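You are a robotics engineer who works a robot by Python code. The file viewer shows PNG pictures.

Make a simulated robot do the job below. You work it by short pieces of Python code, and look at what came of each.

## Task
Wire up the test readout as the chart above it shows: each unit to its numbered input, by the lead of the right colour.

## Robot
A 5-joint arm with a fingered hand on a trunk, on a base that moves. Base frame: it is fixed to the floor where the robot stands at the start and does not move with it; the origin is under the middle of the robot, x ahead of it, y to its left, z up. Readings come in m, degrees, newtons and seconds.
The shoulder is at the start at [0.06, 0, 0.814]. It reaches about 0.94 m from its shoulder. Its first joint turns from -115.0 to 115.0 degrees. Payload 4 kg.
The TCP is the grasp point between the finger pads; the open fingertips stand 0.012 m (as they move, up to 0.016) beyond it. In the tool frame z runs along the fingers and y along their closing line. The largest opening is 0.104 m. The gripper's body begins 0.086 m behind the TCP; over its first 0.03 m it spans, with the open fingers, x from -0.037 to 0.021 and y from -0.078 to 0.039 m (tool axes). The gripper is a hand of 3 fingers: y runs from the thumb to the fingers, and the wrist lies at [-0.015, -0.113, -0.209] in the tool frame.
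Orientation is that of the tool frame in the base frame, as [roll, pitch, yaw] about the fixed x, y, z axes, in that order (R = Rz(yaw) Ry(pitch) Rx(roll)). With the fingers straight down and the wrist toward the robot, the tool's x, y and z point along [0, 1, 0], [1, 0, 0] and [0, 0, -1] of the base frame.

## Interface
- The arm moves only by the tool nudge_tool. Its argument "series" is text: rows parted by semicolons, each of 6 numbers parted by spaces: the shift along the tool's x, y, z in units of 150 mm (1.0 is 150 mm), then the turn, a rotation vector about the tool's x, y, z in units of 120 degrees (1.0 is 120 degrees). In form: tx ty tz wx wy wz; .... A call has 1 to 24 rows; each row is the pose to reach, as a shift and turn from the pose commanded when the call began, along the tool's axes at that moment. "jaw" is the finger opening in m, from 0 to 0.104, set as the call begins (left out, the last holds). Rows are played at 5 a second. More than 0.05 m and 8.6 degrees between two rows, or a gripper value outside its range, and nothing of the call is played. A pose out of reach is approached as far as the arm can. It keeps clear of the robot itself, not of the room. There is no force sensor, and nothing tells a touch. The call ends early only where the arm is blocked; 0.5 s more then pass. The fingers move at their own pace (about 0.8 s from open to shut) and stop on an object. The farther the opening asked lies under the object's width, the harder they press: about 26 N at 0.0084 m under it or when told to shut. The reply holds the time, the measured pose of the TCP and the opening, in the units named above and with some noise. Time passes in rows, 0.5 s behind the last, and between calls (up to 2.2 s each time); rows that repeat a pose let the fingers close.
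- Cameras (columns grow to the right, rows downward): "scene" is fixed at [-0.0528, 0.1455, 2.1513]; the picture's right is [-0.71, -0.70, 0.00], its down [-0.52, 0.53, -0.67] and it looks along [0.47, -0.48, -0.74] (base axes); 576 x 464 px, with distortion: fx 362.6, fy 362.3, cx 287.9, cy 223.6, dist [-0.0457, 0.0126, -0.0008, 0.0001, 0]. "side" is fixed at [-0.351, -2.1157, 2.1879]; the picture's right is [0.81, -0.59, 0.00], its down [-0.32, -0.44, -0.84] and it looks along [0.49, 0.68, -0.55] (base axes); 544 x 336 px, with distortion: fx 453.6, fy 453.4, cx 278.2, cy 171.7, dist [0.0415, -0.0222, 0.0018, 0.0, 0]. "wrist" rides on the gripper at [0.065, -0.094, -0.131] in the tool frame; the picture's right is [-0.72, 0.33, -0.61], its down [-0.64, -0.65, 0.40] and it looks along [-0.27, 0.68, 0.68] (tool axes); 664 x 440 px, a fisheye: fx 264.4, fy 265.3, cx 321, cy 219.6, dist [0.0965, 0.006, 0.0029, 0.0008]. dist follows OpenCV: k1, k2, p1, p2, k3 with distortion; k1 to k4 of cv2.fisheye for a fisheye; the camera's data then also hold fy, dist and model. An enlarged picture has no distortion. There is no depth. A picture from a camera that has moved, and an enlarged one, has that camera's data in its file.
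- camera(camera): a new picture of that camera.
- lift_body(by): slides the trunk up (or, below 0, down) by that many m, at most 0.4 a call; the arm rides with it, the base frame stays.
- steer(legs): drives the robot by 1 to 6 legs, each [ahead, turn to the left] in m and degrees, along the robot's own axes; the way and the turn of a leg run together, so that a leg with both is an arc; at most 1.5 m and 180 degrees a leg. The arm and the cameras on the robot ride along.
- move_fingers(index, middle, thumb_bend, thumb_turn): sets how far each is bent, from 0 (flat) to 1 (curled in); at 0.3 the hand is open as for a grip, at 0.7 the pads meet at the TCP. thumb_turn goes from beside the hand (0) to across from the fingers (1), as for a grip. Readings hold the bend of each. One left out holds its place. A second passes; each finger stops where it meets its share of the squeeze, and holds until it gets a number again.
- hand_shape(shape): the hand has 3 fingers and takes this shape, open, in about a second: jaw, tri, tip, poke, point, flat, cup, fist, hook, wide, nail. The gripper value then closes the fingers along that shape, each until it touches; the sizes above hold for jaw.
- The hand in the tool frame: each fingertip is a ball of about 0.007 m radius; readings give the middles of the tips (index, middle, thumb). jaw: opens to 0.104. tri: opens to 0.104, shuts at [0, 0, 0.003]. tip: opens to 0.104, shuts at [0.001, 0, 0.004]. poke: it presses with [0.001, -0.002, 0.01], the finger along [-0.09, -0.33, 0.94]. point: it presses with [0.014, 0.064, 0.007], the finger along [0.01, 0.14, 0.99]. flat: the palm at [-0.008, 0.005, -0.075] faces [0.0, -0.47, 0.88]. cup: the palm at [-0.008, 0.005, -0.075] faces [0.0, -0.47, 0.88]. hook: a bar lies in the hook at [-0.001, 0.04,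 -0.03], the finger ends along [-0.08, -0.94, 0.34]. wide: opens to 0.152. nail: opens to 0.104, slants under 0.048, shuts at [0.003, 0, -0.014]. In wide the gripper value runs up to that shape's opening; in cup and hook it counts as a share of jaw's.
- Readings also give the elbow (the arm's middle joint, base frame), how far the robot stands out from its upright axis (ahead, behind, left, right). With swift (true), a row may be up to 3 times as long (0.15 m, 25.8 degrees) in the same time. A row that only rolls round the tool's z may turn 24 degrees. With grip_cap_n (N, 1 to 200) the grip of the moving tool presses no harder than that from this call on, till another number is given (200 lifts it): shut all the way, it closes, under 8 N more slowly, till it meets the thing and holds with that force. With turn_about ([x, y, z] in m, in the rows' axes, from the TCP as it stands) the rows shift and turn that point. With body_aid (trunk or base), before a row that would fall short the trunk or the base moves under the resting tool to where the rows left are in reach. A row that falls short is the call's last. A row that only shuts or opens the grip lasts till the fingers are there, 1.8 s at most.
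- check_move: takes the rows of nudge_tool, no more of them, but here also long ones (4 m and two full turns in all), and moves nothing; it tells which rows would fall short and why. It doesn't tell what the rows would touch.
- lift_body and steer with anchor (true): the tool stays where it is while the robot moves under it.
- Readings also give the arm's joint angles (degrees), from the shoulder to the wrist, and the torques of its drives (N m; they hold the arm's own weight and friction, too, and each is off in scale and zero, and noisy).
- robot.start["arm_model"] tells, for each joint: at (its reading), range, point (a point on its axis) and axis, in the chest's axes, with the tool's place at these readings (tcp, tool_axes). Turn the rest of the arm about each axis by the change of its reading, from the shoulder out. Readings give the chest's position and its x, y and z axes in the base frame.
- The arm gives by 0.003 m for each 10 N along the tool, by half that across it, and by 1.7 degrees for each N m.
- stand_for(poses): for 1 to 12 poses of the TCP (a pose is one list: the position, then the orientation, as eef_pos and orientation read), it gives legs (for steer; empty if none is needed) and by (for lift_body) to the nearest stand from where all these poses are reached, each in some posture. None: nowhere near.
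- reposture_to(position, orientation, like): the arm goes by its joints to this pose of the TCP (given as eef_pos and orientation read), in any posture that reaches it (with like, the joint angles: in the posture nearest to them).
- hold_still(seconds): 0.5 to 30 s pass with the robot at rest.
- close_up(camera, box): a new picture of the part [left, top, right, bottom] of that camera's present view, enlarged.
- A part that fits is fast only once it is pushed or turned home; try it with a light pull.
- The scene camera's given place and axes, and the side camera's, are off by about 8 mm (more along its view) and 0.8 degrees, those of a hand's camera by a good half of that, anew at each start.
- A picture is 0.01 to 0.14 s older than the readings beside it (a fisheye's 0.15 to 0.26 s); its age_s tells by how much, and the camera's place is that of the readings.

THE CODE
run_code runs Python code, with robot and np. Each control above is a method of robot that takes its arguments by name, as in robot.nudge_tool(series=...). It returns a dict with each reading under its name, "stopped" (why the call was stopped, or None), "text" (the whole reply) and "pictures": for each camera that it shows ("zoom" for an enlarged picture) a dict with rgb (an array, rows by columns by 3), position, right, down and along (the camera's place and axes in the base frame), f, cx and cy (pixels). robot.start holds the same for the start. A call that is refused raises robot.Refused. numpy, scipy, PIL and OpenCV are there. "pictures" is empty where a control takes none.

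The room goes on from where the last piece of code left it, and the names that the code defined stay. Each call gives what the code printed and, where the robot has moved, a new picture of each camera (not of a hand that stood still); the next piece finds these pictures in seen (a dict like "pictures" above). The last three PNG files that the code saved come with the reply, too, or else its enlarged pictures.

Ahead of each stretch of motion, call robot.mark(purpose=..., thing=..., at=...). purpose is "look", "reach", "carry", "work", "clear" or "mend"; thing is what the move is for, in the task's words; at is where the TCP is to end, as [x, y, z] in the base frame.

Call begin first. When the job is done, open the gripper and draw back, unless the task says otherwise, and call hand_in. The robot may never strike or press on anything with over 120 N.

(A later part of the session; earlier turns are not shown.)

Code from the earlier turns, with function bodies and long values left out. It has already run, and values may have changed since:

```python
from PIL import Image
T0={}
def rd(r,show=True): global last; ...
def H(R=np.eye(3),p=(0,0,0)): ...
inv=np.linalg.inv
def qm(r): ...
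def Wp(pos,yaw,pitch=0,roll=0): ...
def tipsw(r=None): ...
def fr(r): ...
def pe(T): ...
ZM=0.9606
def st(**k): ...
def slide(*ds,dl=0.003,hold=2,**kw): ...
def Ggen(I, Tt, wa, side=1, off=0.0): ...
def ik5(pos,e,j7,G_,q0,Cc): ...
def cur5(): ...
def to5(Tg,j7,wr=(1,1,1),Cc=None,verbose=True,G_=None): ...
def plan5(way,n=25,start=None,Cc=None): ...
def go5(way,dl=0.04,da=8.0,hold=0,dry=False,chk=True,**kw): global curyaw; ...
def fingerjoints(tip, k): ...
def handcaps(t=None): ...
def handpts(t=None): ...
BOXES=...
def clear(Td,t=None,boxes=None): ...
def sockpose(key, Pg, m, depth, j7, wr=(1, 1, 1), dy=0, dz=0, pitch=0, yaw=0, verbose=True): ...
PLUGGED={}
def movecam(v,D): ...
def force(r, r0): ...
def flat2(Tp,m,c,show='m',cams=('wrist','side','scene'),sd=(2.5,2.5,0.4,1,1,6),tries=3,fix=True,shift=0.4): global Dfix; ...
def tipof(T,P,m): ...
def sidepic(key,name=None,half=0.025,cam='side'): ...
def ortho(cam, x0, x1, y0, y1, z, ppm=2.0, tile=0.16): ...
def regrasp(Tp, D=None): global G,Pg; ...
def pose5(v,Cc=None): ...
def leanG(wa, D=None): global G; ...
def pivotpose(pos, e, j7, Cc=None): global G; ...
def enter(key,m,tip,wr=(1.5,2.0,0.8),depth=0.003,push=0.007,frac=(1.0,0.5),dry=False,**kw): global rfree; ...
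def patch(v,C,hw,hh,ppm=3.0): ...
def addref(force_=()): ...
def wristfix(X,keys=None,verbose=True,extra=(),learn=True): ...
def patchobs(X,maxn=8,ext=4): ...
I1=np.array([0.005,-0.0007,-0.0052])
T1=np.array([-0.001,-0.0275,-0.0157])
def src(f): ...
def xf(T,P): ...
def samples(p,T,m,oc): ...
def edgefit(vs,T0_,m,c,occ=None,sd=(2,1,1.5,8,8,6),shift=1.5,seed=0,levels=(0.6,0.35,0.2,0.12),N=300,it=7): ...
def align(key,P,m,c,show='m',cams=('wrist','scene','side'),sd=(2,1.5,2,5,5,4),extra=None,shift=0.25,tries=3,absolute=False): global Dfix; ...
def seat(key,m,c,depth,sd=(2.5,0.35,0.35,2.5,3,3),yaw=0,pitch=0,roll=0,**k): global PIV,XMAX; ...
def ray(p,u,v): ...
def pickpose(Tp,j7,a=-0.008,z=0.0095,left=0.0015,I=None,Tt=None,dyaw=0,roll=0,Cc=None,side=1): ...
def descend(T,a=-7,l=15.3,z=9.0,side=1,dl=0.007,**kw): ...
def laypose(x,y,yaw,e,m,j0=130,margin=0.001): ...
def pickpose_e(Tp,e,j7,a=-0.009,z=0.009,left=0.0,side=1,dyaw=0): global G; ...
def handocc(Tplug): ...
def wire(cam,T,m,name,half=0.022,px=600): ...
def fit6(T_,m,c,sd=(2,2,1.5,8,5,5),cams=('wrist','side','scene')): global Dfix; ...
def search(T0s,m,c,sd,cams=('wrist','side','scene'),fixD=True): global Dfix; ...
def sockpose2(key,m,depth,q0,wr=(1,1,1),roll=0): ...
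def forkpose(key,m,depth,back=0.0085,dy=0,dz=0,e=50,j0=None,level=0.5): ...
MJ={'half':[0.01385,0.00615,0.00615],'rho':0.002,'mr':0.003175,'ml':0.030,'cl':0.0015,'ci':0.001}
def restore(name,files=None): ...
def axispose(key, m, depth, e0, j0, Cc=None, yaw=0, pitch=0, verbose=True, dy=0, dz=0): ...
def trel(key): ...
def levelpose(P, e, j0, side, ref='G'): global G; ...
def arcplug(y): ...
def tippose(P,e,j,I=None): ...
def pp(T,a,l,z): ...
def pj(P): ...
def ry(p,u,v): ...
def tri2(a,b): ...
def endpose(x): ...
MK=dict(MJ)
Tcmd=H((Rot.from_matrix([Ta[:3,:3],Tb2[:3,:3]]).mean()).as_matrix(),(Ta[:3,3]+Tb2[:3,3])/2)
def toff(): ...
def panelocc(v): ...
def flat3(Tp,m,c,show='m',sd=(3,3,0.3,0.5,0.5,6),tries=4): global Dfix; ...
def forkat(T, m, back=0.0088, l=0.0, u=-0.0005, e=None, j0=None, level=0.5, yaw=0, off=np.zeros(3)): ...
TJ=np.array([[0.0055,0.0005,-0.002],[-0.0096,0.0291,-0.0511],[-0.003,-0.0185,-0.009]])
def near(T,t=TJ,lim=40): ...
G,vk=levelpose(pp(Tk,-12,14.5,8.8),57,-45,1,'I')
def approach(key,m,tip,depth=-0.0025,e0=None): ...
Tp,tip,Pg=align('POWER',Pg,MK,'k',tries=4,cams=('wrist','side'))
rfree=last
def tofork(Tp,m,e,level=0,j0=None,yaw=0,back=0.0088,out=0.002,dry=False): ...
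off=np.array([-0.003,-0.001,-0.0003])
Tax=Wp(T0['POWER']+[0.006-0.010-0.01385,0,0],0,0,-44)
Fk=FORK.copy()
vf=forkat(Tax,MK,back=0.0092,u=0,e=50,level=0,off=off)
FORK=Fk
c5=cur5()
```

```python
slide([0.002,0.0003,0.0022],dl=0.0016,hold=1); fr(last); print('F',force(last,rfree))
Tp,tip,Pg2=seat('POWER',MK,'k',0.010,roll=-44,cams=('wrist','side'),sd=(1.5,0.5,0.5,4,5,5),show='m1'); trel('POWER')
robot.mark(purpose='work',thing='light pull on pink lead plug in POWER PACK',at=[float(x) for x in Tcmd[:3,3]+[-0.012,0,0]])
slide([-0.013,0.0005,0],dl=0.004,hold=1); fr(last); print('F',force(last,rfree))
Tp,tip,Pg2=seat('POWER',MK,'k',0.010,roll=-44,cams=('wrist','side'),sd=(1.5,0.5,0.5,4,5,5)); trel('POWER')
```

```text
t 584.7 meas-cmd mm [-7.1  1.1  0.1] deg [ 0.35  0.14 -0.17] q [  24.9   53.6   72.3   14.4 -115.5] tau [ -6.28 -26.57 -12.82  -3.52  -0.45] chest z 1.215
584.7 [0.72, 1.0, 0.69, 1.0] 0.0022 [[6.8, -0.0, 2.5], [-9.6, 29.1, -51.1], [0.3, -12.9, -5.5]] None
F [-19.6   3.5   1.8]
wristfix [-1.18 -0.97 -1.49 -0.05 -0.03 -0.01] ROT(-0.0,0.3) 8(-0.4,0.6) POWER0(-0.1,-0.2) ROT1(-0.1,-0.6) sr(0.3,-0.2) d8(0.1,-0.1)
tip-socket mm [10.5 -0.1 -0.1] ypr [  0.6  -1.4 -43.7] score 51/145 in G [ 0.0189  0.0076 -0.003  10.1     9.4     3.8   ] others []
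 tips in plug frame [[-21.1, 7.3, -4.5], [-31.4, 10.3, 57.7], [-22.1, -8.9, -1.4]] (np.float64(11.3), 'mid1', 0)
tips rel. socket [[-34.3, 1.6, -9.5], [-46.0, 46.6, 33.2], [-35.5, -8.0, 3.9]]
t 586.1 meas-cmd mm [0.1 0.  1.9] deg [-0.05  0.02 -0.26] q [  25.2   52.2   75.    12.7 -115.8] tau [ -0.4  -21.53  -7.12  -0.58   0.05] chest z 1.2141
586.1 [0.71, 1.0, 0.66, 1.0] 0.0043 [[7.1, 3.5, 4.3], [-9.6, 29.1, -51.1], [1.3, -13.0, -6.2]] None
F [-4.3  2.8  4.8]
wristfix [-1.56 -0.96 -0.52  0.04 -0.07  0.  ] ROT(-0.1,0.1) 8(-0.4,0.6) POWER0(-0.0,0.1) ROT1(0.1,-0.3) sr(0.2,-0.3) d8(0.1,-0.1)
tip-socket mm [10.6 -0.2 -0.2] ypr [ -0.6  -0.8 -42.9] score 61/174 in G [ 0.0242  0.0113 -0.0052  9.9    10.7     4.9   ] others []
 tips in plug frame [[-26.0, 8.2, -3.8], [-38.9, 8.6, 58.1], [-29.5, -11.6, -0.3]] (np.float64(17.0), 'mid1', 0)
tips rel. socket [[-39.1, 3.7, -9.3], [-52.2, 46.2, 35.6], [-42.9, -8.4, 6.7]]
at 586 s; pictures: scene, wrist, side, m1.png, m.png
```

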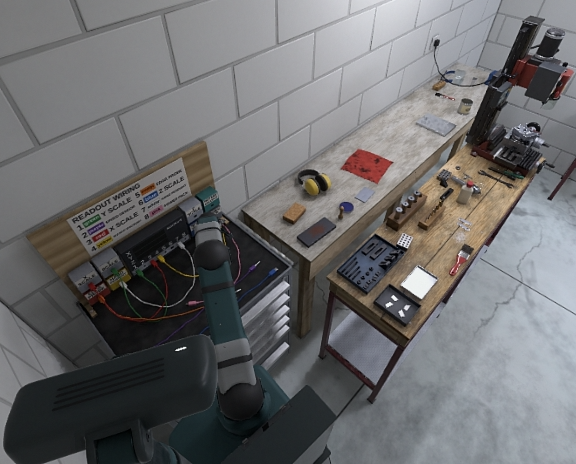

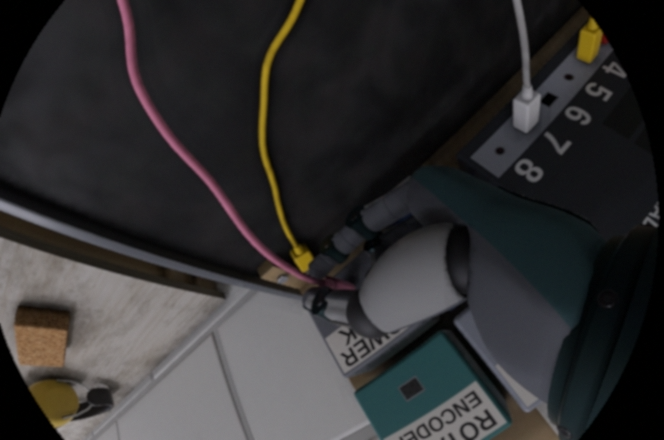

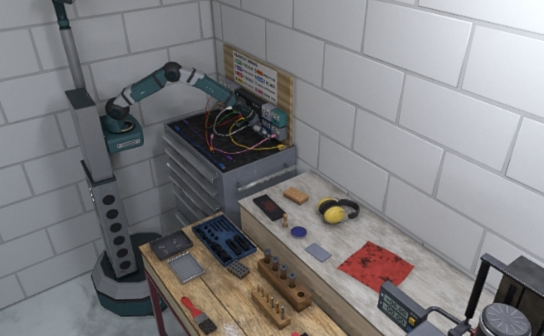

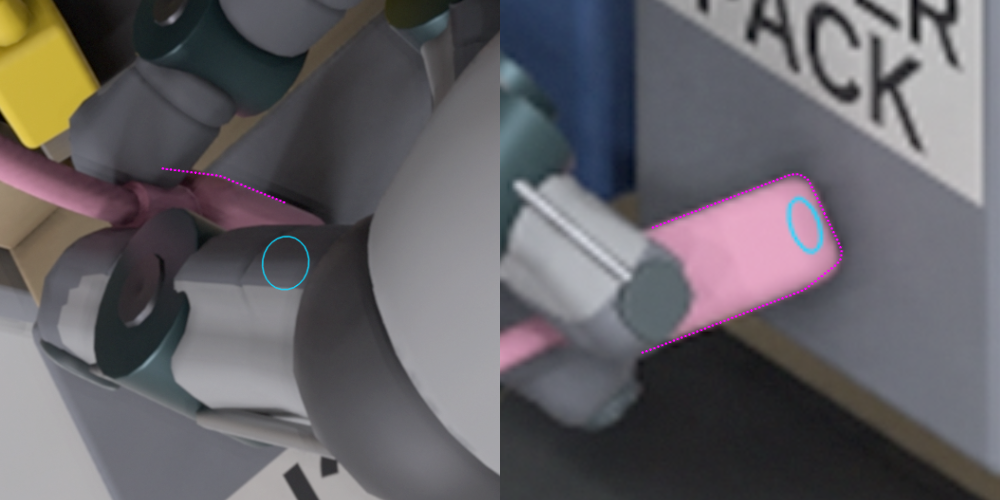

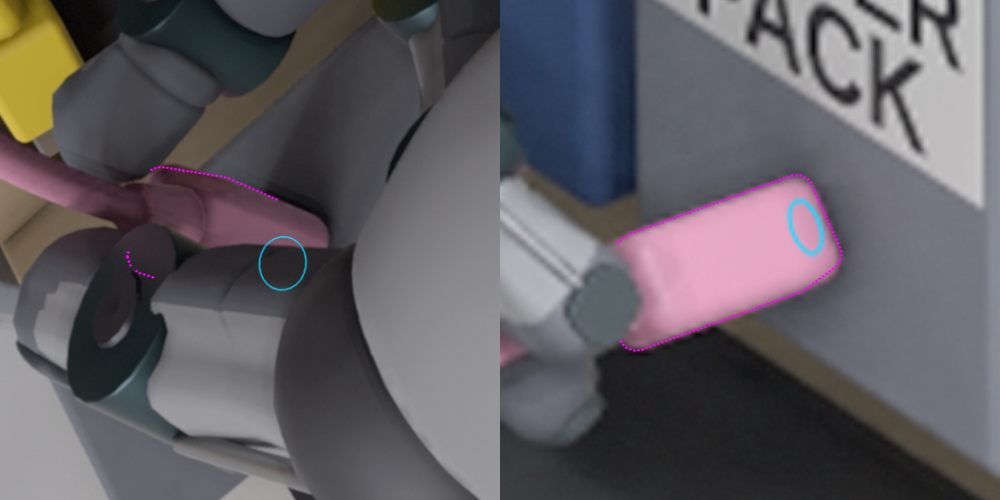

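```python
r0=last
slide([-0.006,0,0],dl=0.003,hold=1); fr(last); print('F',force(last,r0))
robot.mark(purpose='clear',thing='let go of the pink lead plug in POWER PACK',at=[float(x) for x in Tcmd[:3,3]])
st(index=0.70,thumb_bend=0.48)
Tp,tip,Pg2=seat('POWER',MK,'k',0.010,roll=-44,cams=('wrist','side'),sd=(1.5,0.5,0.5,4,5,5)); trel('POWER')
PLUGGED['POWER']='k'; BOXES['plugPOWER']=([0.853,-0.3896-0.008,1.022],[0.9,-0.3896+0.008,1.038])
b=ortho('side',0.5,0.9,-0.48,0.1,ZM+0.006,2.0); a=ortho('scene',0.5,0.9,-0.48,0.1,ZM+0.006,2.0)
Image.fromarray(b).save('b.png'); Image.fromarray(a).save('a.png')
```

```text
t 586.7 meas-cmd mm [-1.3  2.1  1.2] deg [-0.14  0.02 -0.42] q [  25.4   51.2   76.9   11.8 -116. ] tau [ -0.31 -21.32  -7.19  -0.61   0.02] chest z 1.2141
586.7 [0.71, 1.0, 0.66, 1.0] 0.0042 [[7.1, 3.5, 4.3], [-9.6, 29.1, -51.1], [0.7, -12.5, -6.0]] None
F [-0.5  0.4  0.4]
587.9 [0.7, 1.0, 0.55, 1.0] 0.0283 [[6.2, 2.8, 7.7], [-9.6, 29.1, -51.1], [-2.0, -31.0, -19.2]] None
    [ -0.43 -21.4   -7.01  -0.61   0.06]
wristfix [-1.76  0.13 -0.45  0.03 -0.07  0.04] ROT(-0.1,0.1) 8(-0.4,0.7) ROT1(0.1,-0.3) sr(0.2,-0.3) d8(0.1,-0.1)
tip-socket mm [10.5 -0.6  0.1] ypr [ -1.   -1.  -44.3] score 83/207 in G [ 0.0315  0.0099 -0.0083  9.6    10.9     3.5   ] others []
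 tips in plug frame [[-30.9, 11.0, -4.7], [-46.4, 9.8, 59.8], [-43.8, -30.0, 4.2]] (np.float64(24.1), 'mid1', 0)
tips rel. socket [[-44.0, 5.0, -11.9], [-59.5, 49.4, 34.8], [-57.9, -18.0, 22.9]]
at 588 s; pictures: scene, wrist, side, m.png, b.png, a.png
```

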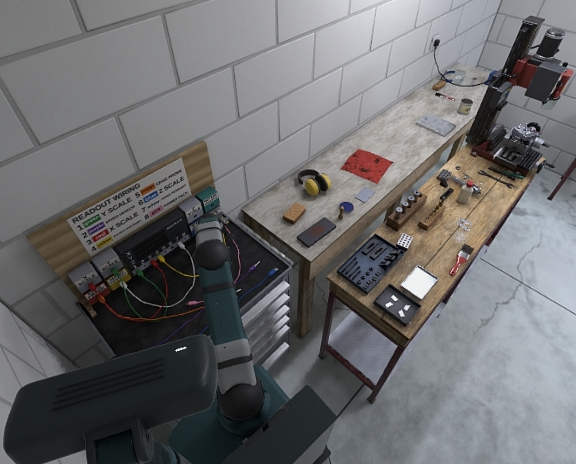

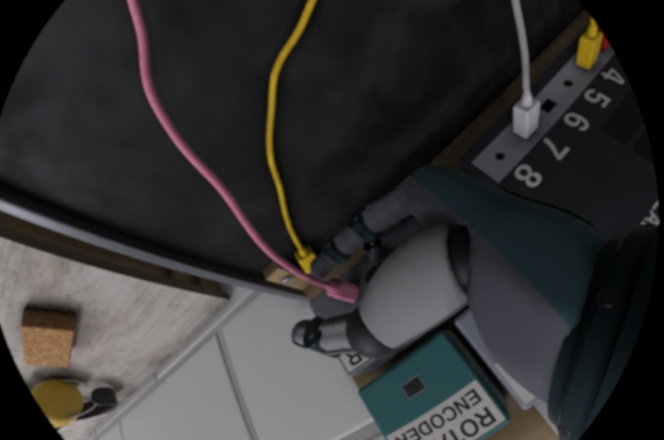

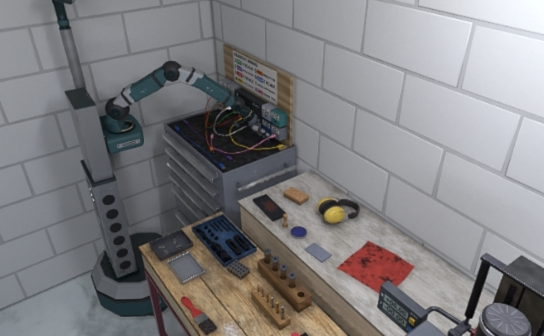

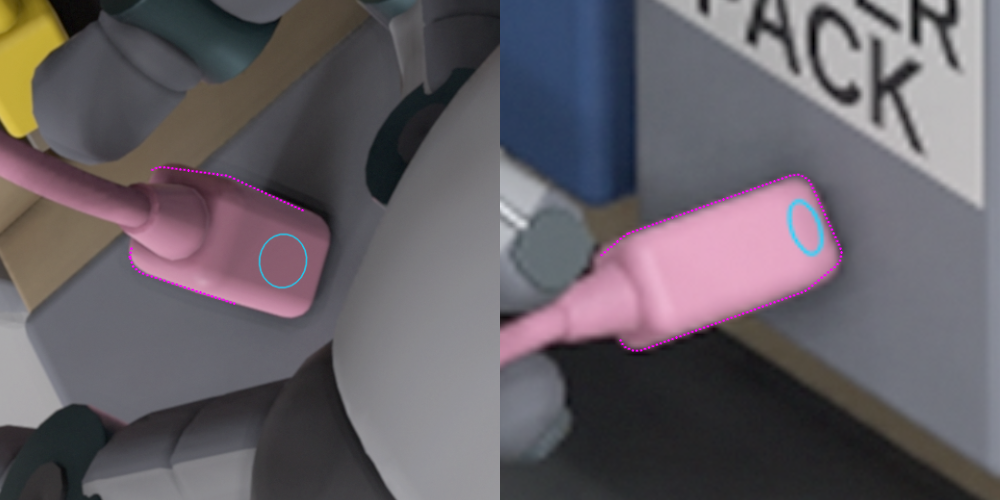

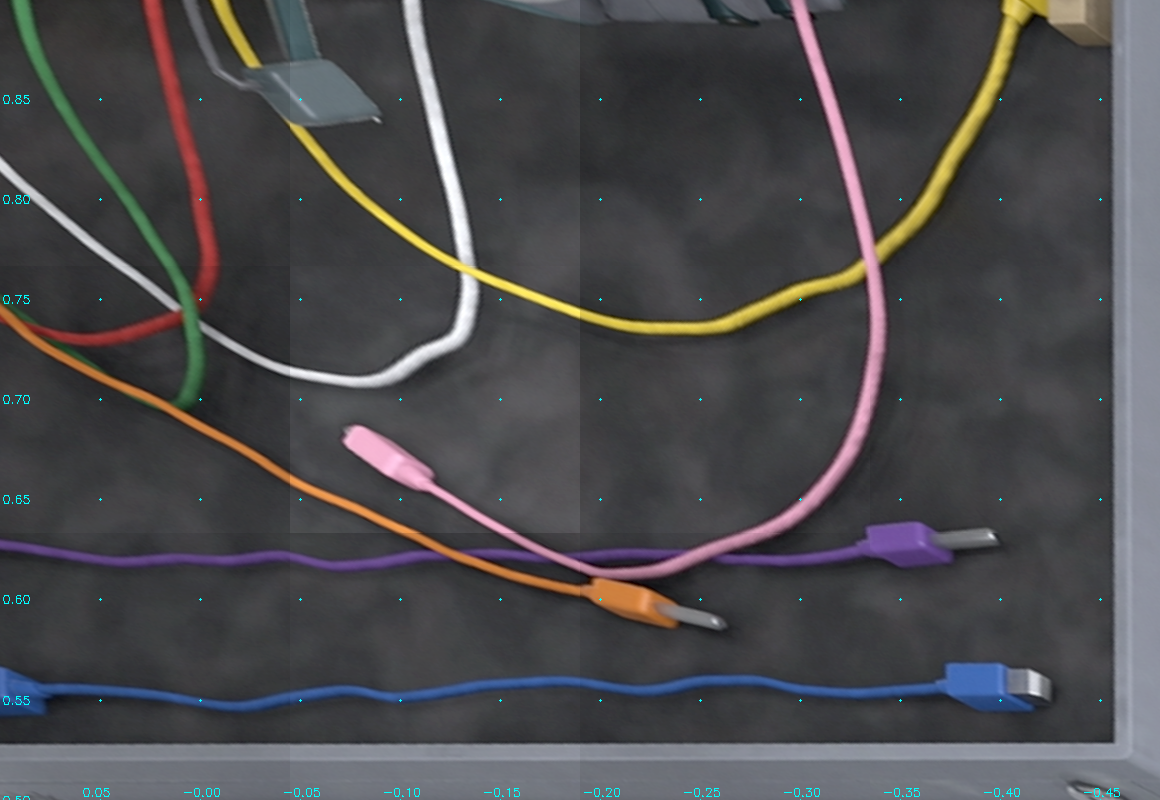

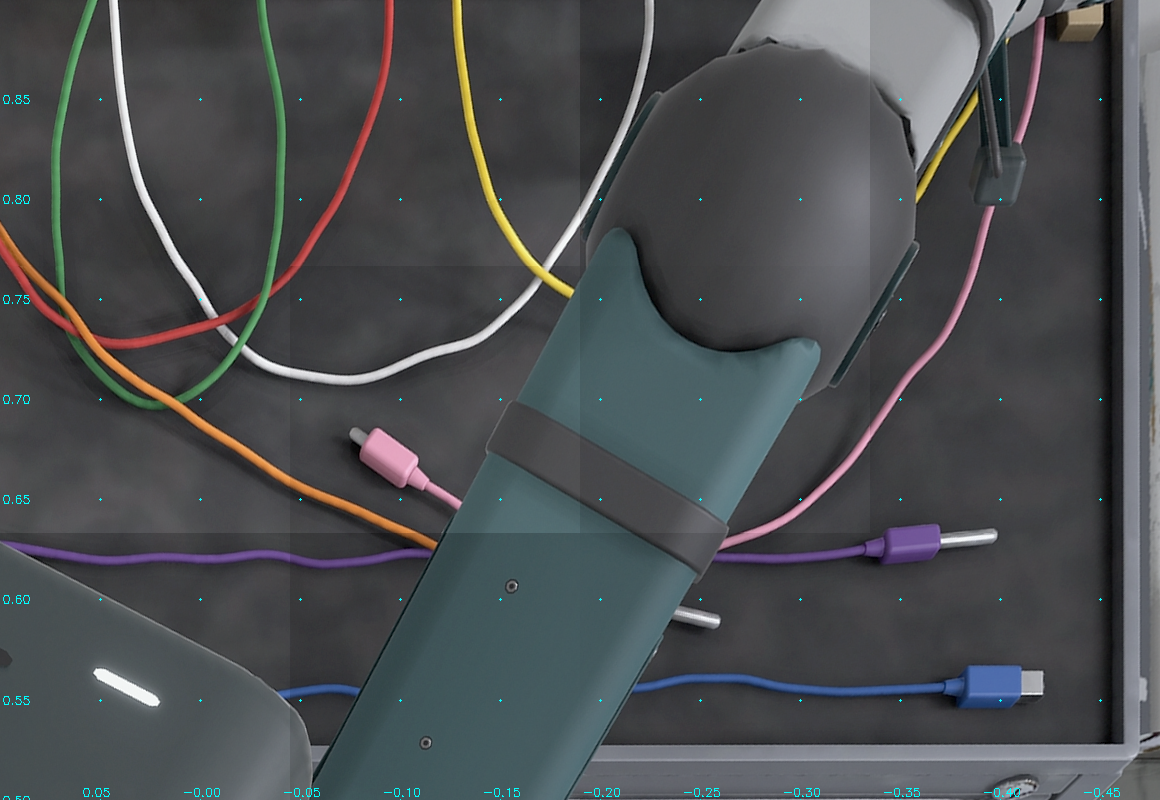

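```python
def setplug(key,hw=0.008,hh=0.007):
    y,z=T0[key][1:]; BOXES['plug'+key]=([0.864,y-hw,z-hh],[0.9,y+hw,z+hh]); BOXES['boot'+key]=([0.853,y-0.0035,z-0.0035],[0.865,y+0.0035,z+0.0035])
for k in ('7','4','3','1','POWER'): setplug(k)
Gs=G.copy(); Pgs=Pg.copy()
Tpr=flat2(Wp([0.628,-0.356,ZM+0.00615],-87),MJ,'p',cams=('side','scene'),fix=False,sd=(2,2,0.3,1,1,4),tries=2)
for e in (64,57,50):
    G,v=levelpose(pp(Tpr,-9,0,8.8),e,-45,1); Pg=H(p=[0.009,0,-0.0026]); print('e',round(e),np.round(v[3:],1),pe(pose5(v)@G)[3:],near(pose5(v)))
    for d in (0.005,0.012,0.018):
        vv,T=axispose('SPEED',MJ,d,e,-110,verbose=False); print('    ',d,np.round(vv[3:],1),pe(T@G@Pg)[3:],near(T,lim=25))
G=Gs; Pg=Pgs
```

```text
plug [  0.6278  -0.3546   0.9667 -84.3     -0.2     -0.2   ] score 217/465 [array([0.1, 0.1]), array([-0.1,  0.1])] []
 tips in plug frame [[52.4, 218.4, 52.8], [73.9, 202.2, 87.5]] above mat [58.3 93.2] true-cmd [-1.2  2.1  1.1]
e 64 [ 64.  -25.7] [-96.7   0.   -0. ] {'mat': (-1.3, 'thumbtip')}
     0.005 [  73.9 -107.7] [  0.   -0.  -28.3] {'panel': (20.9, 'mid1'), 'plug7': (12.7, 'mid1'), 'boot7': (14.4, 'idx1')}
     0.012 [  73.9 -107.4] [  0.    0.  -28.2] {'panel': (13.9, 'mid1'), 'plug7': (11.9, 'idx1'), 'boot7': (12.6, 'idx1')}
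     0.018 [  73.9 -107.2] [  0.    0.  -28.1] {'panel': (7.9, 'mid1'), 'plug7': (8.6, 'idx1'), 'boot7': (12.5, 'idx1')}
e 57 [ 57.  -41.3] [-81.6   0.    0. ] {'mat': (-0.6, 'idxtip')}
     0.005 [  63.3 -113.4] [  0.   -0.  -34.5] {'plug7': (10.6, 'mid1'), 'boot7': (11.0, 'mid1')}
     0.012 [  63.4 -113.2] [  0.   -0.  -34.3] {'panel': (18.4, 'mid1'), 'plug7': (6.7, 'mid1'), 'boot7': (10.7, 'idx1')}
     0.018 [  63.4 -112.9] [  0.   -0.  -34.2] {'panel': (12.4, 'mid1'), 'plug7': (5.5, 'mid1'), 'boot7': (7.1, 'idx1')}
e 50 [ 50.  -50.3] [-73.6   0.    0. ] {'mat': (-0.4, 'idxtip')}
     0.005 [  54.3 -119.8] [ -0.    0.  -41.1] {'plug7': (15.3, 'mid1'), 'boot7': (8.9, 'mid1')}
     0.012 [  54.4 -119.5] [ -0.    0.  -40.9] {'panel': (22.5, 'mid1'), 'plug7': (8.9, 'mid1'), 'boot7': (3.4, 'mid1')}
     0.018 [  54.4 -119.2] [ -0.    0.  -40.8] {'panel': (16.5, 'mid1'), 'plug7': (4.1, 'mid1'), 'boot7': (0.7, 'mid1')}
at 588 s; pictures: m.png
```

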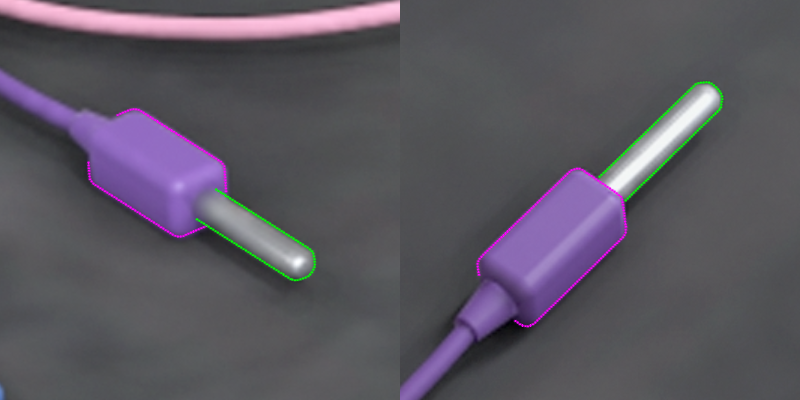

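```python
from PIL import Image
for c in ['scene','side','wrist']:
    p=robot.camera(camera=c)['pictures'][c]
    Image.fromarray(p['rgb']).resize((p['rgb'].shape[1]*2,p['rgb'].shape[0]*2),Image.LANCZOS).save(f'/tmp/n_{c}.png')
print(last['bend'],qm(last),cur5())
```

```text
[0.7, 1.0, 0.55, 1.0] [  25.4   51.3   76.8   11.8 -116. ] [   0.8486   -0.3929    1.0334   49.9569 -116.18  ]
at 588 s; pictures: n_scene.png, n_side.png, n_wrist.png
```

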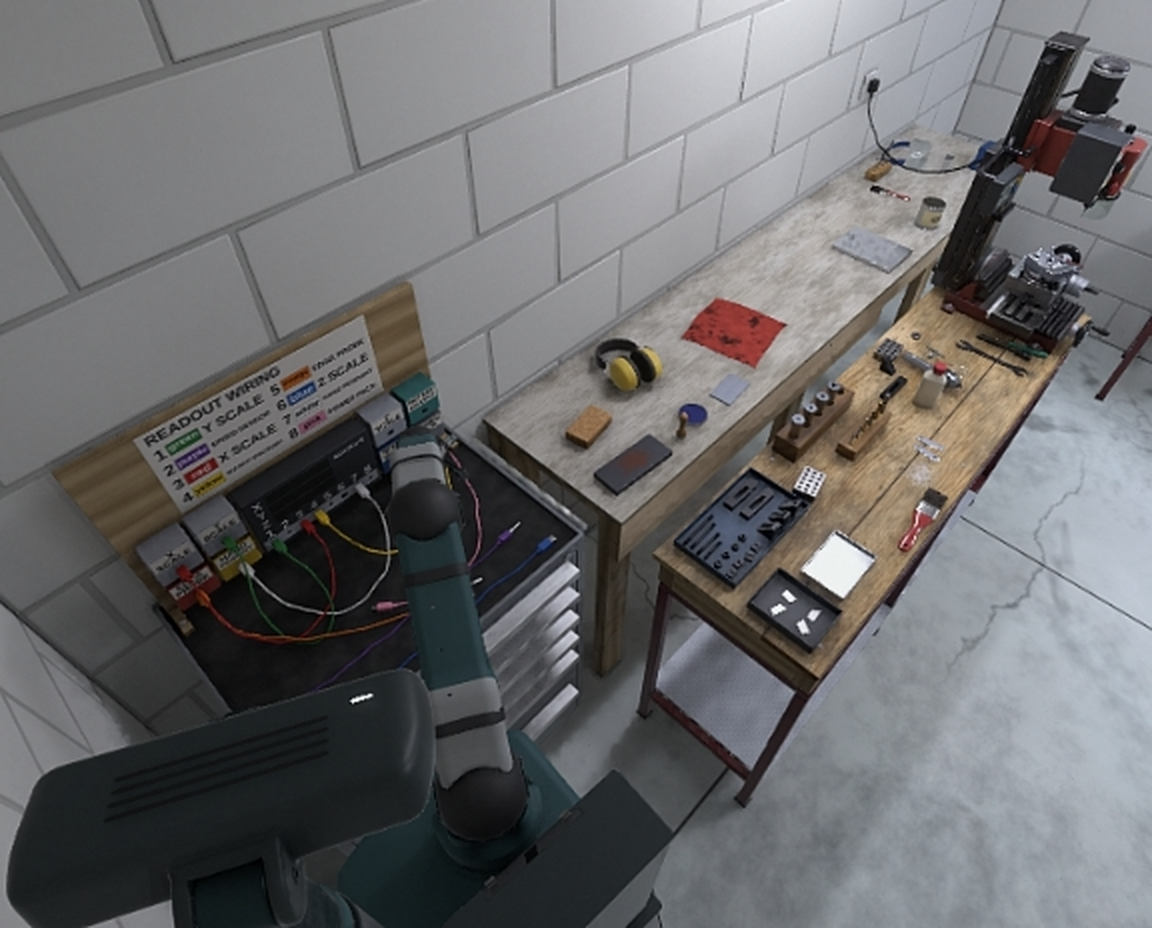

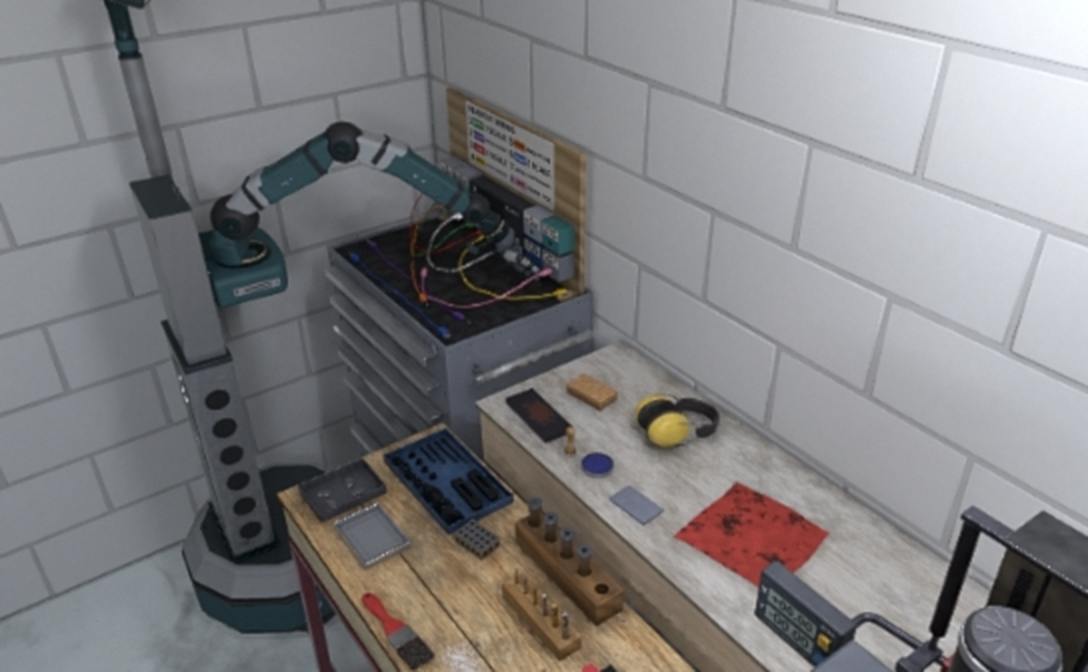

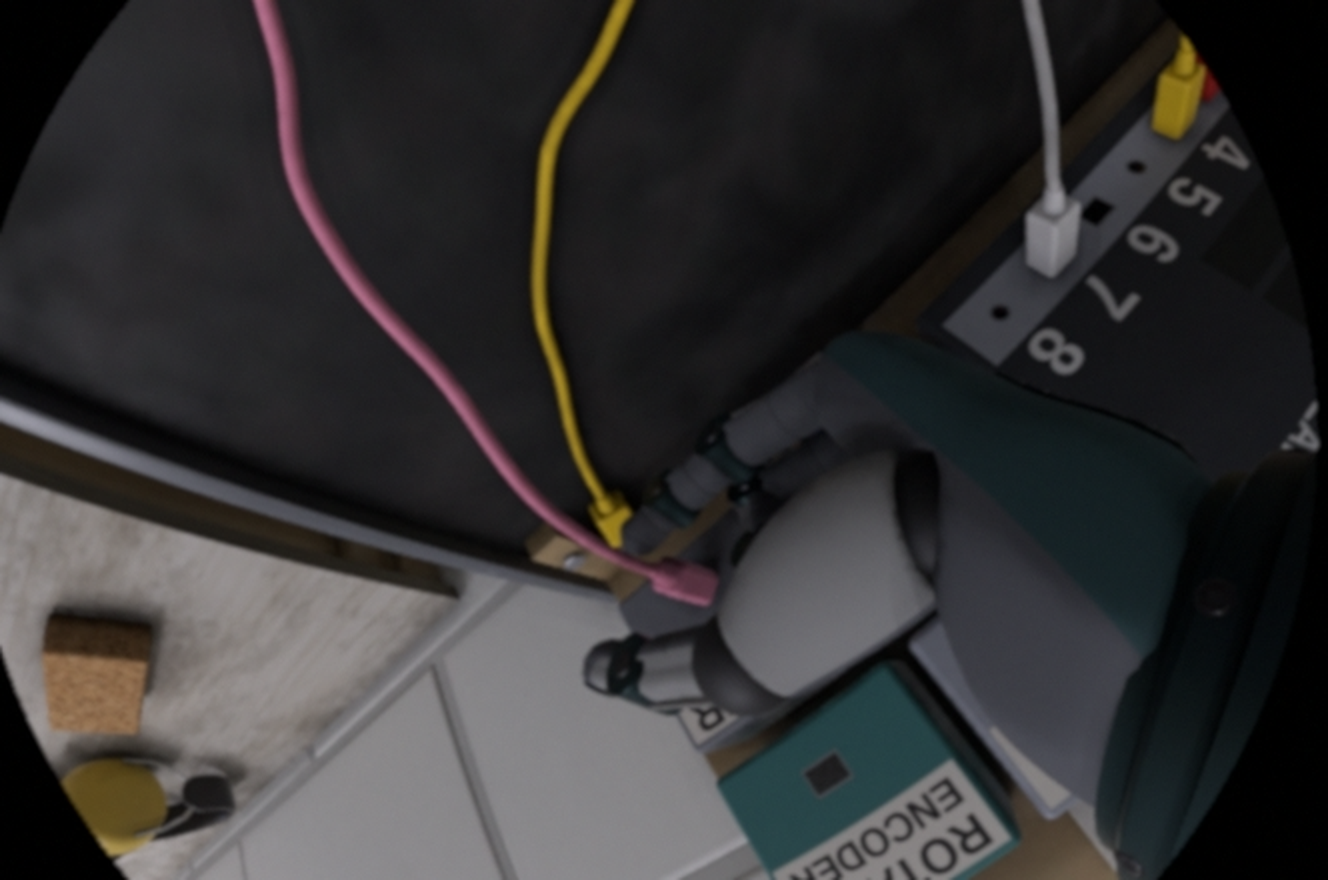

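```python
o=ortho('scene',0.5,0.95,-0.48,0.22,ZM+0.005,1.6); Image.fromarray(o).save('o.png')
o=ortho('side',0.5,0.95,-0.48,0.22,ZM+0.005,1.6); Image.fromarray(o).save('o2.png')
print(pe(Tpr))
for e in (52,56,58,60,64):
    G_,v=levelpose(pp(Tpr,-10.5,14,9),e,-45,1,'I'); Gs=G; G=G_
    T=pose5(v); print(e,np.round(v,4),pe(T@G),near(T,np.array([I1,TJ[1],T1]),30))
    G=Gs
```

```text
[  0.6278  -0.3546   0.9667 -84.3     -0.2     -0.2   ]
52 [  0.6261  -0.3465   0.9696  52.     -48.0744] [  0.6261  -0.3465   0.9696 -75.6     -0.       0.    ] {'mat': (1.0, 'thumbtip')}
56 [  0.6259  -0.3453   0.9696  56.     -42.8367] [  0.6259  -0.3453   0.9696 -80.3     -0.       0.    ] {'mat': (1.0, 'thumbtip')}
58 [  0.6258  -0.3446   0.9696  58.     -39.6613] [  0.6258  -0.3446   0.9696 -83.2     -0.      -0.    ] {'mat': (1.0, 'thumbtip')}
60 [  0.6257  -0.3436   0.9696  60.     -35.9077] [  0.6257  -0.3436   0.9696 -86.6     -0.      -0.    ] {'mat': (1.0, 'thumbtip')}
64 [  0.6258  -0.3411   0.9696  64.     -25.7448] [  0.6258  -0.3411   0.9696 -96.4     -0.      -0.    ] {'mat': (1.0, 'thumbtip')}
at 588 s; pictures: o.png, o2.png
```

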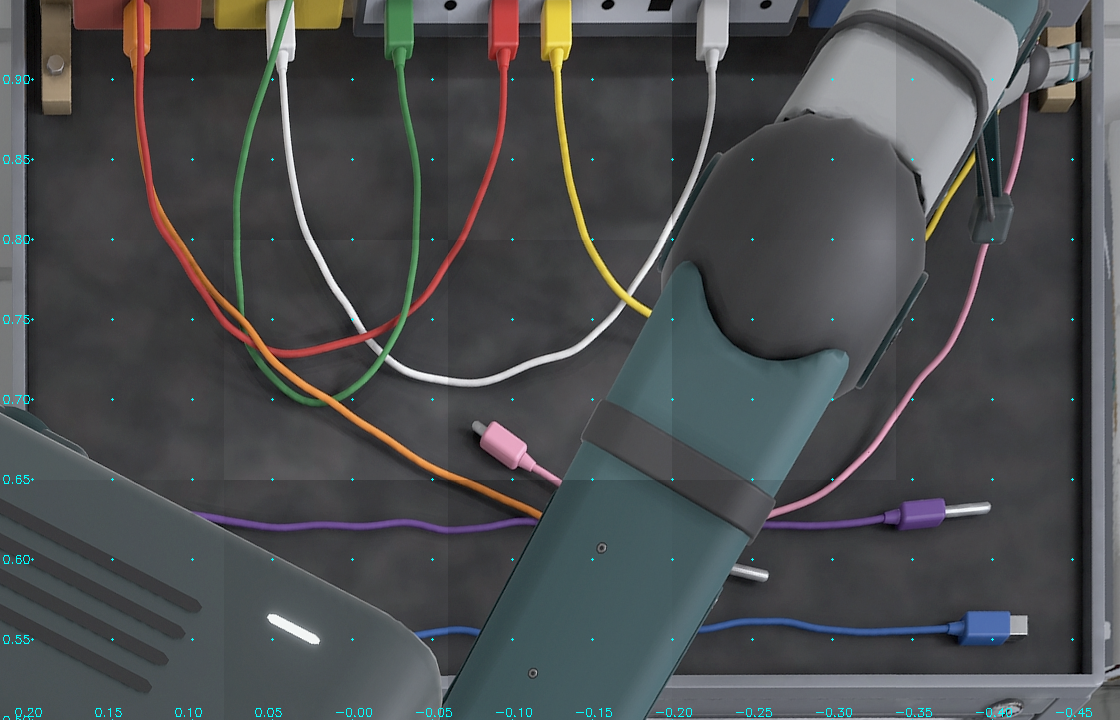

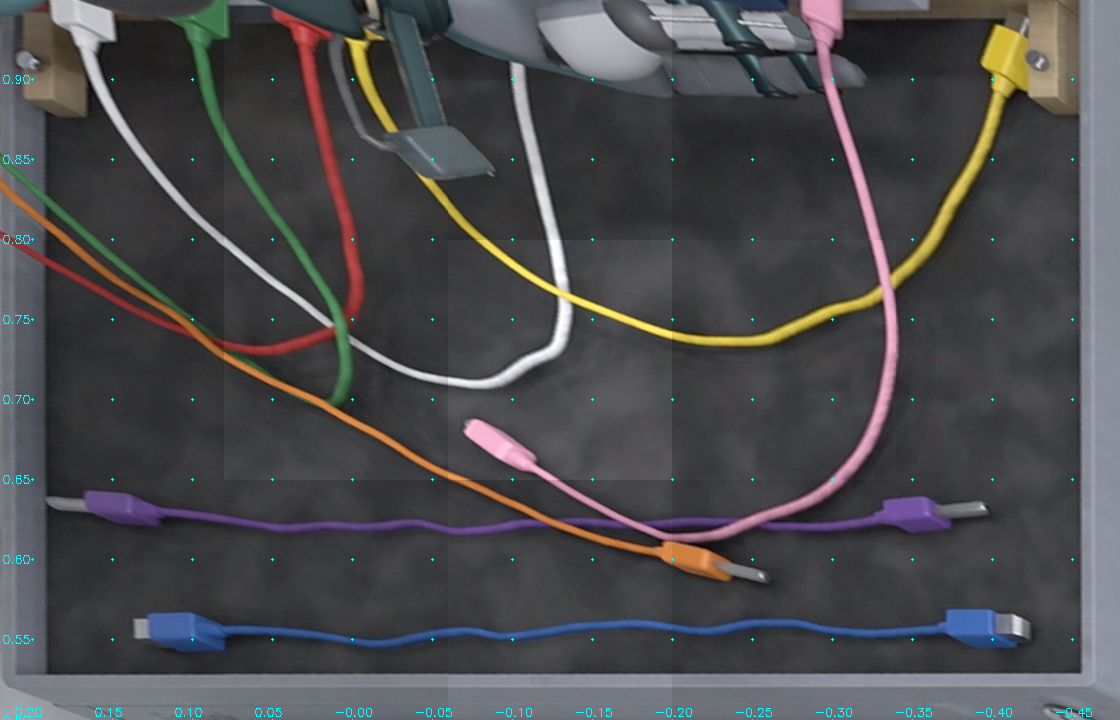

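```python
G_,v=levelpose(pp(Tpr,-10.5,14,9),58.5,-45,1,'I'); G=G_; vp=v.copy()
c5=cur5(); print(c5)
hv=vp+[0,0,0.022,0,0]
way=[c5+[-0.018,0.02,0.028,1,3],[0.74,-0.352,1.075,56,-80],[0.645,-0.345,1.03,58.5,-46],hv]
Td=go5(way,dry=True)
robot.mark(purpose='reach',thing='purple lead, right plug',at=[float(x) for x in pose5(vp)[:3,3]])
go5(way,dl=0.035,da=8,chk=False)
st(index=0.753,thumb_bend=0.47)
Tpr=flat2(Tpr,MJ,'p')
```

```text
[   0.8422   -0.397     1.039    49.957  -116.1823]
ok True worst mm 0.0 qmin [  25.   32.   76.    5. -116.] qmax [ 36.  52. 109.  17. -39.] end [  0.6258  -0.3443   0.9916 -84.      -0.      -0.    ]
clear mm {'panel': (np.float64(23.1), 'mid1', 0), 'board': (np.float64(69.1), 'mid1', 0), 'mat': (np.float64(14.0), 'idxtip', 99), 'footR': (np.float64(48.4), 'idxtip', 0), 'rimR': (np.float64(72.5), 'idxtip', 0), 'plug4': (np.float64(154.4), 'palm', 15), 'plug7': (np.float64(73.6), 'palm', 3), 'plugPOWER': (np.float64(6.5), 'idxtip', 0), 'boot7': (np.float64(75.0), 'palm', 4), 'boot4': (np.float64(156.4), 'palm', 16), 'plug3': (np.float64(182.3), 'palm', 17), 'boot3': (np.float64(184.5), 'palm', 18), 'plug1': (np.float64(239.9), 'palm', 20), 'boot1': (np.float64(242.5), 'palm', 21), 'bootPOWER': (np.float64(-0.5), 'idxtip', 1)}
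clear mm {'panel': (np.float64(23.1), 'mid1', 0), 'board': (np.float64(69.1), 'mid1', 0), 'mat': (np.float64(14.0), 'idxtip', 99), 'footR': (np.float64(48.4), 'idxtip', 0), 'rimR': (np.float64(72.5), 'idxtip', 0), 'plug4': (np.float64(154.4), 'palm', 15), 'plug7': (np.float64(73.6), 'palm', 3), 'plugPOWER': (np.float64(6.5), 'idxtip', 0), 'boot7': (np.float64(75.0), 'palm', 4), 'boot4': (np.float64(156.4), 'palm', 16), 'plug3': (np.float64(182.3), 'palm', 17), 'boot3': (np.float64(184.5), 'palm', 18), 'plug1': (np.float64(239.9), 'palm', 20), 'boot1': (np.float64(242.5), 'palm', 21), 'bootPOWER': (np.float64(-0.5), 'idxtip', 1)}
t 590.9 meas-cmd mm [-0.5  1.3  0.1] deg [ 0.08 -0.17 -0.21] q [ 36.   34.5 109.1   4.9 -38.6] tau [ -0.71 -16.97  -6.02  -0.45   0.1 ] chest z 1.2141
591.8 [0.75, 1.0, 0.58, 1.0] 0.0204 [[5.0, -1.8, -5.1], [-9.6, 29.1, -51.1], [-3.3, -31.7, -20.9]] None
    [ -0.56 -16.73  -5.75  -0.5    0.08]
no panel features seen
plug [  0.629   -0.3548   0.9667 -84.5     -0.2     -0.8   ] score 238/580 [array([-0.8,  0.5]), array([0.5, 0.9])] []
 tips in plug frame [[-12.1, 11.2, 25.2], [-11.9, -23.4, 28.7]] above mat [31.1 35.1] true-cmd [-0.3  1.3  0.6]
at 592 s; pictures: scene, wrist, side, m.png
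```

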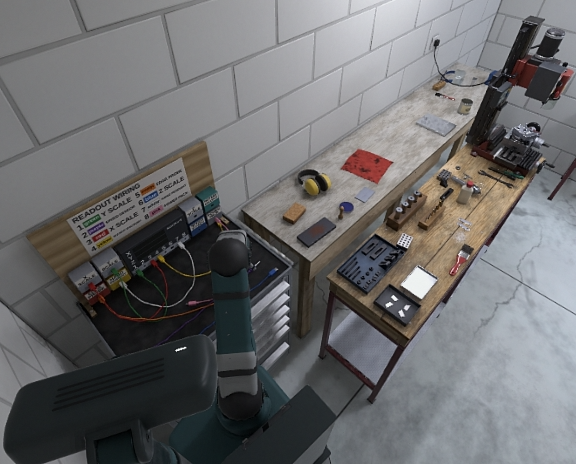

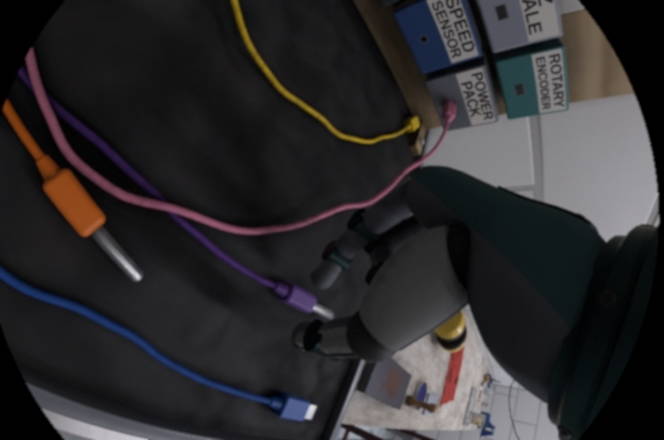

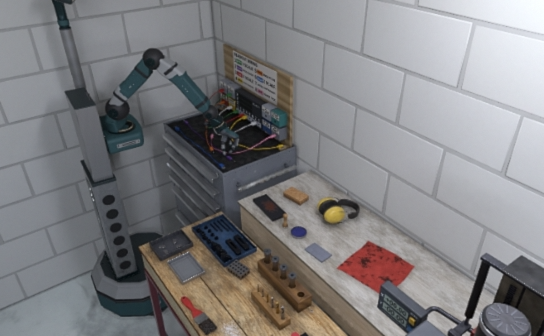

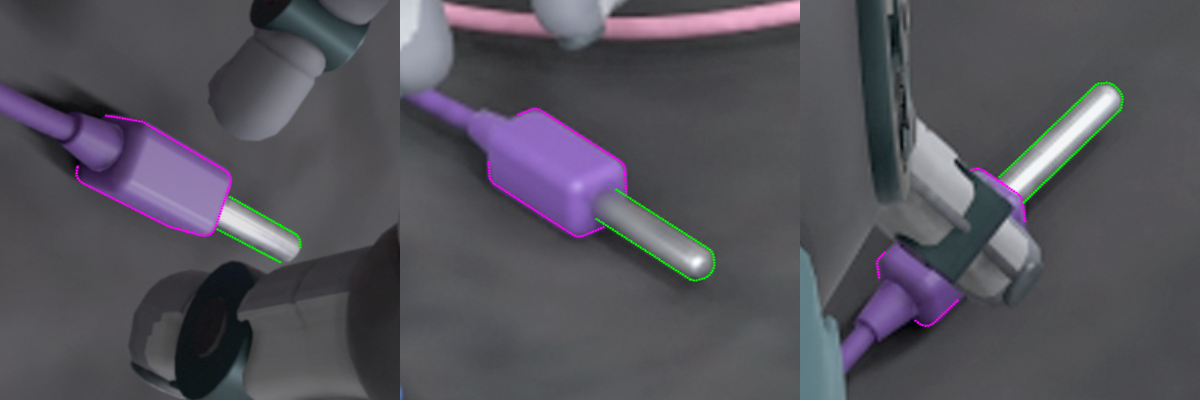

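```python
descend(Tpr,a=-10.0,l=14,z=9.3,side=1,grip_cap_n=15)
tw=xf(Dfix,tipsw()); print(np.round(xf(inv(Tpr),tw)*1000,1).tolist())
st(index=0.757,thumb_bend=0.66)
Tpr2=flat2(Tpr,MJ,'p',sd=(2,2,0.8,4,3,8))
```

```text
t 593.0 meas-cmd mm [ 0.1 -0.6  1.3] deg [ 0.09 -0.08 -0.14] q [ 35.9  37.6 108.    2.9 -38.7] tau [ -0.25 -17.82  -5.34  -0.56   0.09] chest z 1.2141
[[-8.2, 14.6, 4.4], [-10.3, 22.4, 61.1], [-8.0, -20.1, 7.9]]
594.2 [0.74, 1.0, 0.68, 1.0] 0.0078 [[3.9, 1.2, -2.6], [-9.6, 29.1, -51.1], [-2.1, -19.3, -9.5]] None
    [ -0.85 -16.09  -5.05  -0.41   0.11]
no panel features seen
plug [  0.6349  -0.3564   0.9666 -84.4     -0.4     -0.6   ] score 173/428 [array([0.2, 0. ]), array([-0.1, -0.1])] []
 tips in plug frame [[-10.2, 11.0, 4.9], [-8.3, -11.3, 4.2]] above mat [10.7 10.2] true-cmd [-1.4  1.3  2.3]
at 594 s; pictures: scene, wrist, side, m.png
```

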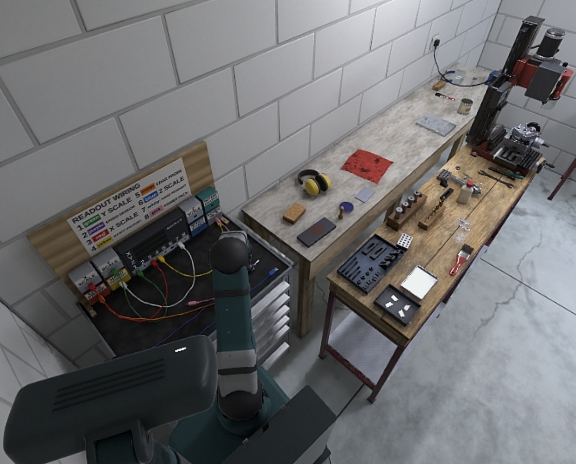

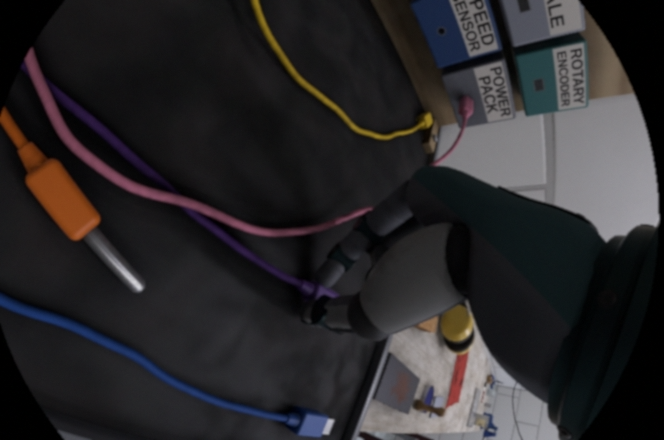

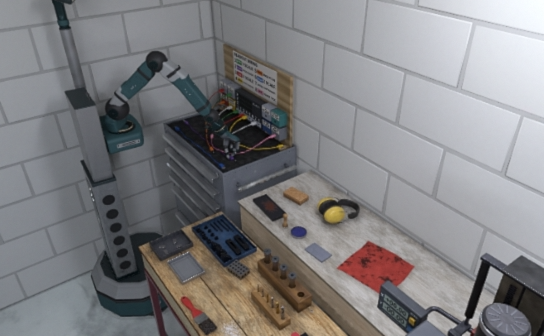

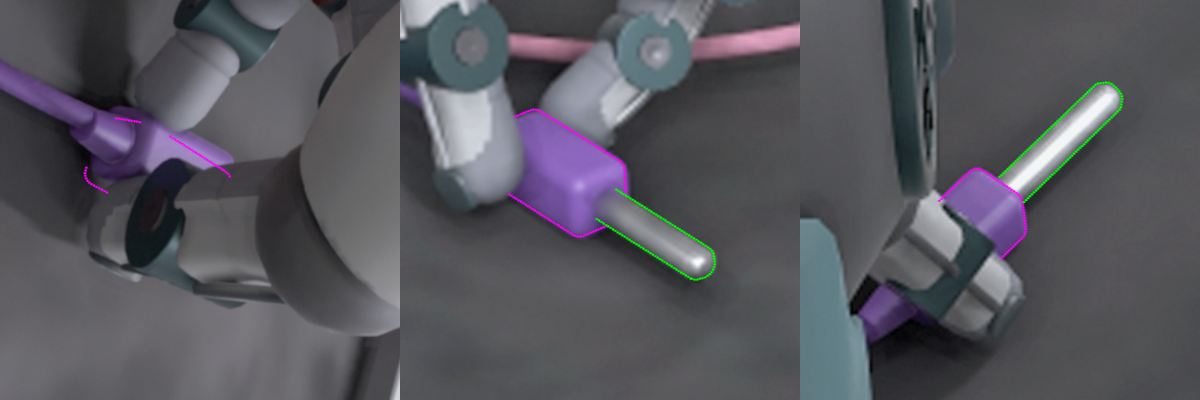

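```python
regrasp(Tpr2,Dfix)
vs_,Ts_=axispose('SPEED',MJ,-0.006,64,-113)
v2,T2=axispose('SPEED',MJ,0.017,64,-113)
c5=cur5(); print(c5)
way=[c5+[-0.004,0.002,0.025,0,0],[0.60,-0.335,1.05,59,-45],[0.66,-0.315,1.085,61,-75],[0.76,-0.306,1.06,vs_[3],vs_[4]+4],vs_+[-0.018,0,0.002,0,0],vs_]
Td=go5(way,dry=True)
```

```text
w in plug frame [ 0.373  0.369 -0.851] pinch a,u [-9.3  4.5]
[   0.8335   -0.3032    1.034    65.8414 -113.075 ] q [  19.5   48.    76.8   31.1 -113.1] plug [ -0.    0.  -33.9] err 0.0 {'panel': (38.8, 'mid1'), 'plug7': (25.2, 'mid1'), 'boot7': (22.7, 'mid1')}
[   0.8565   -0.3033    1.034    65.9951 -112.2301] q [  18.7   51.6   69.8   34.6 -112.2] plug [  0.    0.  -33.6] err 0.0 {'panel': (15.8, 'mid1'), 'plug7': (14.1, 'mid1'), 'boot7': (15.4, 'idx1')}
[  0.6354  -0.3484   0.9688  58.5206 -38.7299]
ok True worst mm 0.0 qmin [  19.   22.   77.    3. -113.] qmax [ 37.  48. 115.  31. -39.] end [  0.8335  -0.3032   1.034   -0.       0.     -33.9   ]
clear mm {'panel': (np.float64(38.8), 'mid1', 149), 'board': (np.float64(84.8), 'mid1', 149), 'mat': (np.float64(-0.1), 'thumbtip', 0), 'footR': (np.float64(124.4), 'thumbtip', 149), 'rimR': (np.float64(92.6), 'mid1', 0), 'plug4': (np.float64(90.8), 'palm', 149), 'plug7': (np.float64(25.2), 'mid1', 149), 'plugPOWER': (np.float64(66.9), 'thumbtip', 149), 'boot7': (np.float64(22.7), 'mid1', 149), 'boot4': (np.float64(92.3), 'palm', 149), 'plug3': (np.float64(118.5), 'palm', 149), 'boot3': (np.float64(120.6), 'palm', 149), 'plug1': (np.float64(176.9), 'palm', 149), 'boot1': (np.float64(179.8), 'palm', 149), 'bootPOWER': (np.float64(67.9), 'thumbtip', 149)}
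at 594 s; pictures: none, as the robot has not moved
```

```python
robot.mark(purpose='carry',thing='purple lead, right plug to the speed sensor',at=[float(x) for x in Ts_[:3,3]])
c5=cur5()
go5([c5+[-0.008,0.003,0.022,0,0],[0.585,-0.338,1.02,59,-42],[0.575,-0.33,1.06,60,-52]],dl=0.025,da=6,chk=False); fr(last)
o=ortho('side',0.5,0.95,-0.48,0.22,ZM+0.005,1.6); Image.fromarray(o).save('o2.png')
```

```text
clear mm {'panel': (np.float64(186.6), 'palm', 0), 'board': (np.float64(232.6), 'palm', 0), 'mat': (np.float64(-0.1), 'thumbtip', 0), 'footR': (np.float64(196.1), 'mid1', 0), 'rimR': (np.float64(92.6), 'mid1', 0), 'plug4': (np.float64(252.7), 'palm', 0), 'plug7': (np.float64(191.9), 'palm', 0), 'plugPOWER': (np.float64(166.1), 'palm', 0), 'boot7': (np.float64(185.4), 'palm', 0), 'boot4': (np.float64(249.2), 'palm', 0), 'plug3': (np.float64(276.6), 'palm', 0), 'boot3': (np.float64(273.8), 'palm', 0), 'plug1': (np.float64(327.8), 'palm', 0), 'boot1': (np.float64(324.4), 'cam', 0), 'bootPOWER': (np.float64(157.1), 'palm', 0)}
t 596.0 meas-cmd mm [-0.5  0.2  1.7] deg [-0.08 -0.12 -0.08] q [ 37.7  19.9 118.9  11.  -52. ] tau [  0.12 -12.94  -6.45  -0.41   0.11] chest z 1.2141
596.0 [0.73, 1.0, 0.69, 1.0] 0.0071 [[3.8, 0.1, -0.9], [-9.6, 29.1, -51.1], [-1.3, -19.7, -9.4]] None
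at 596 s; pictures: scene, wrist, side, o2.png
```

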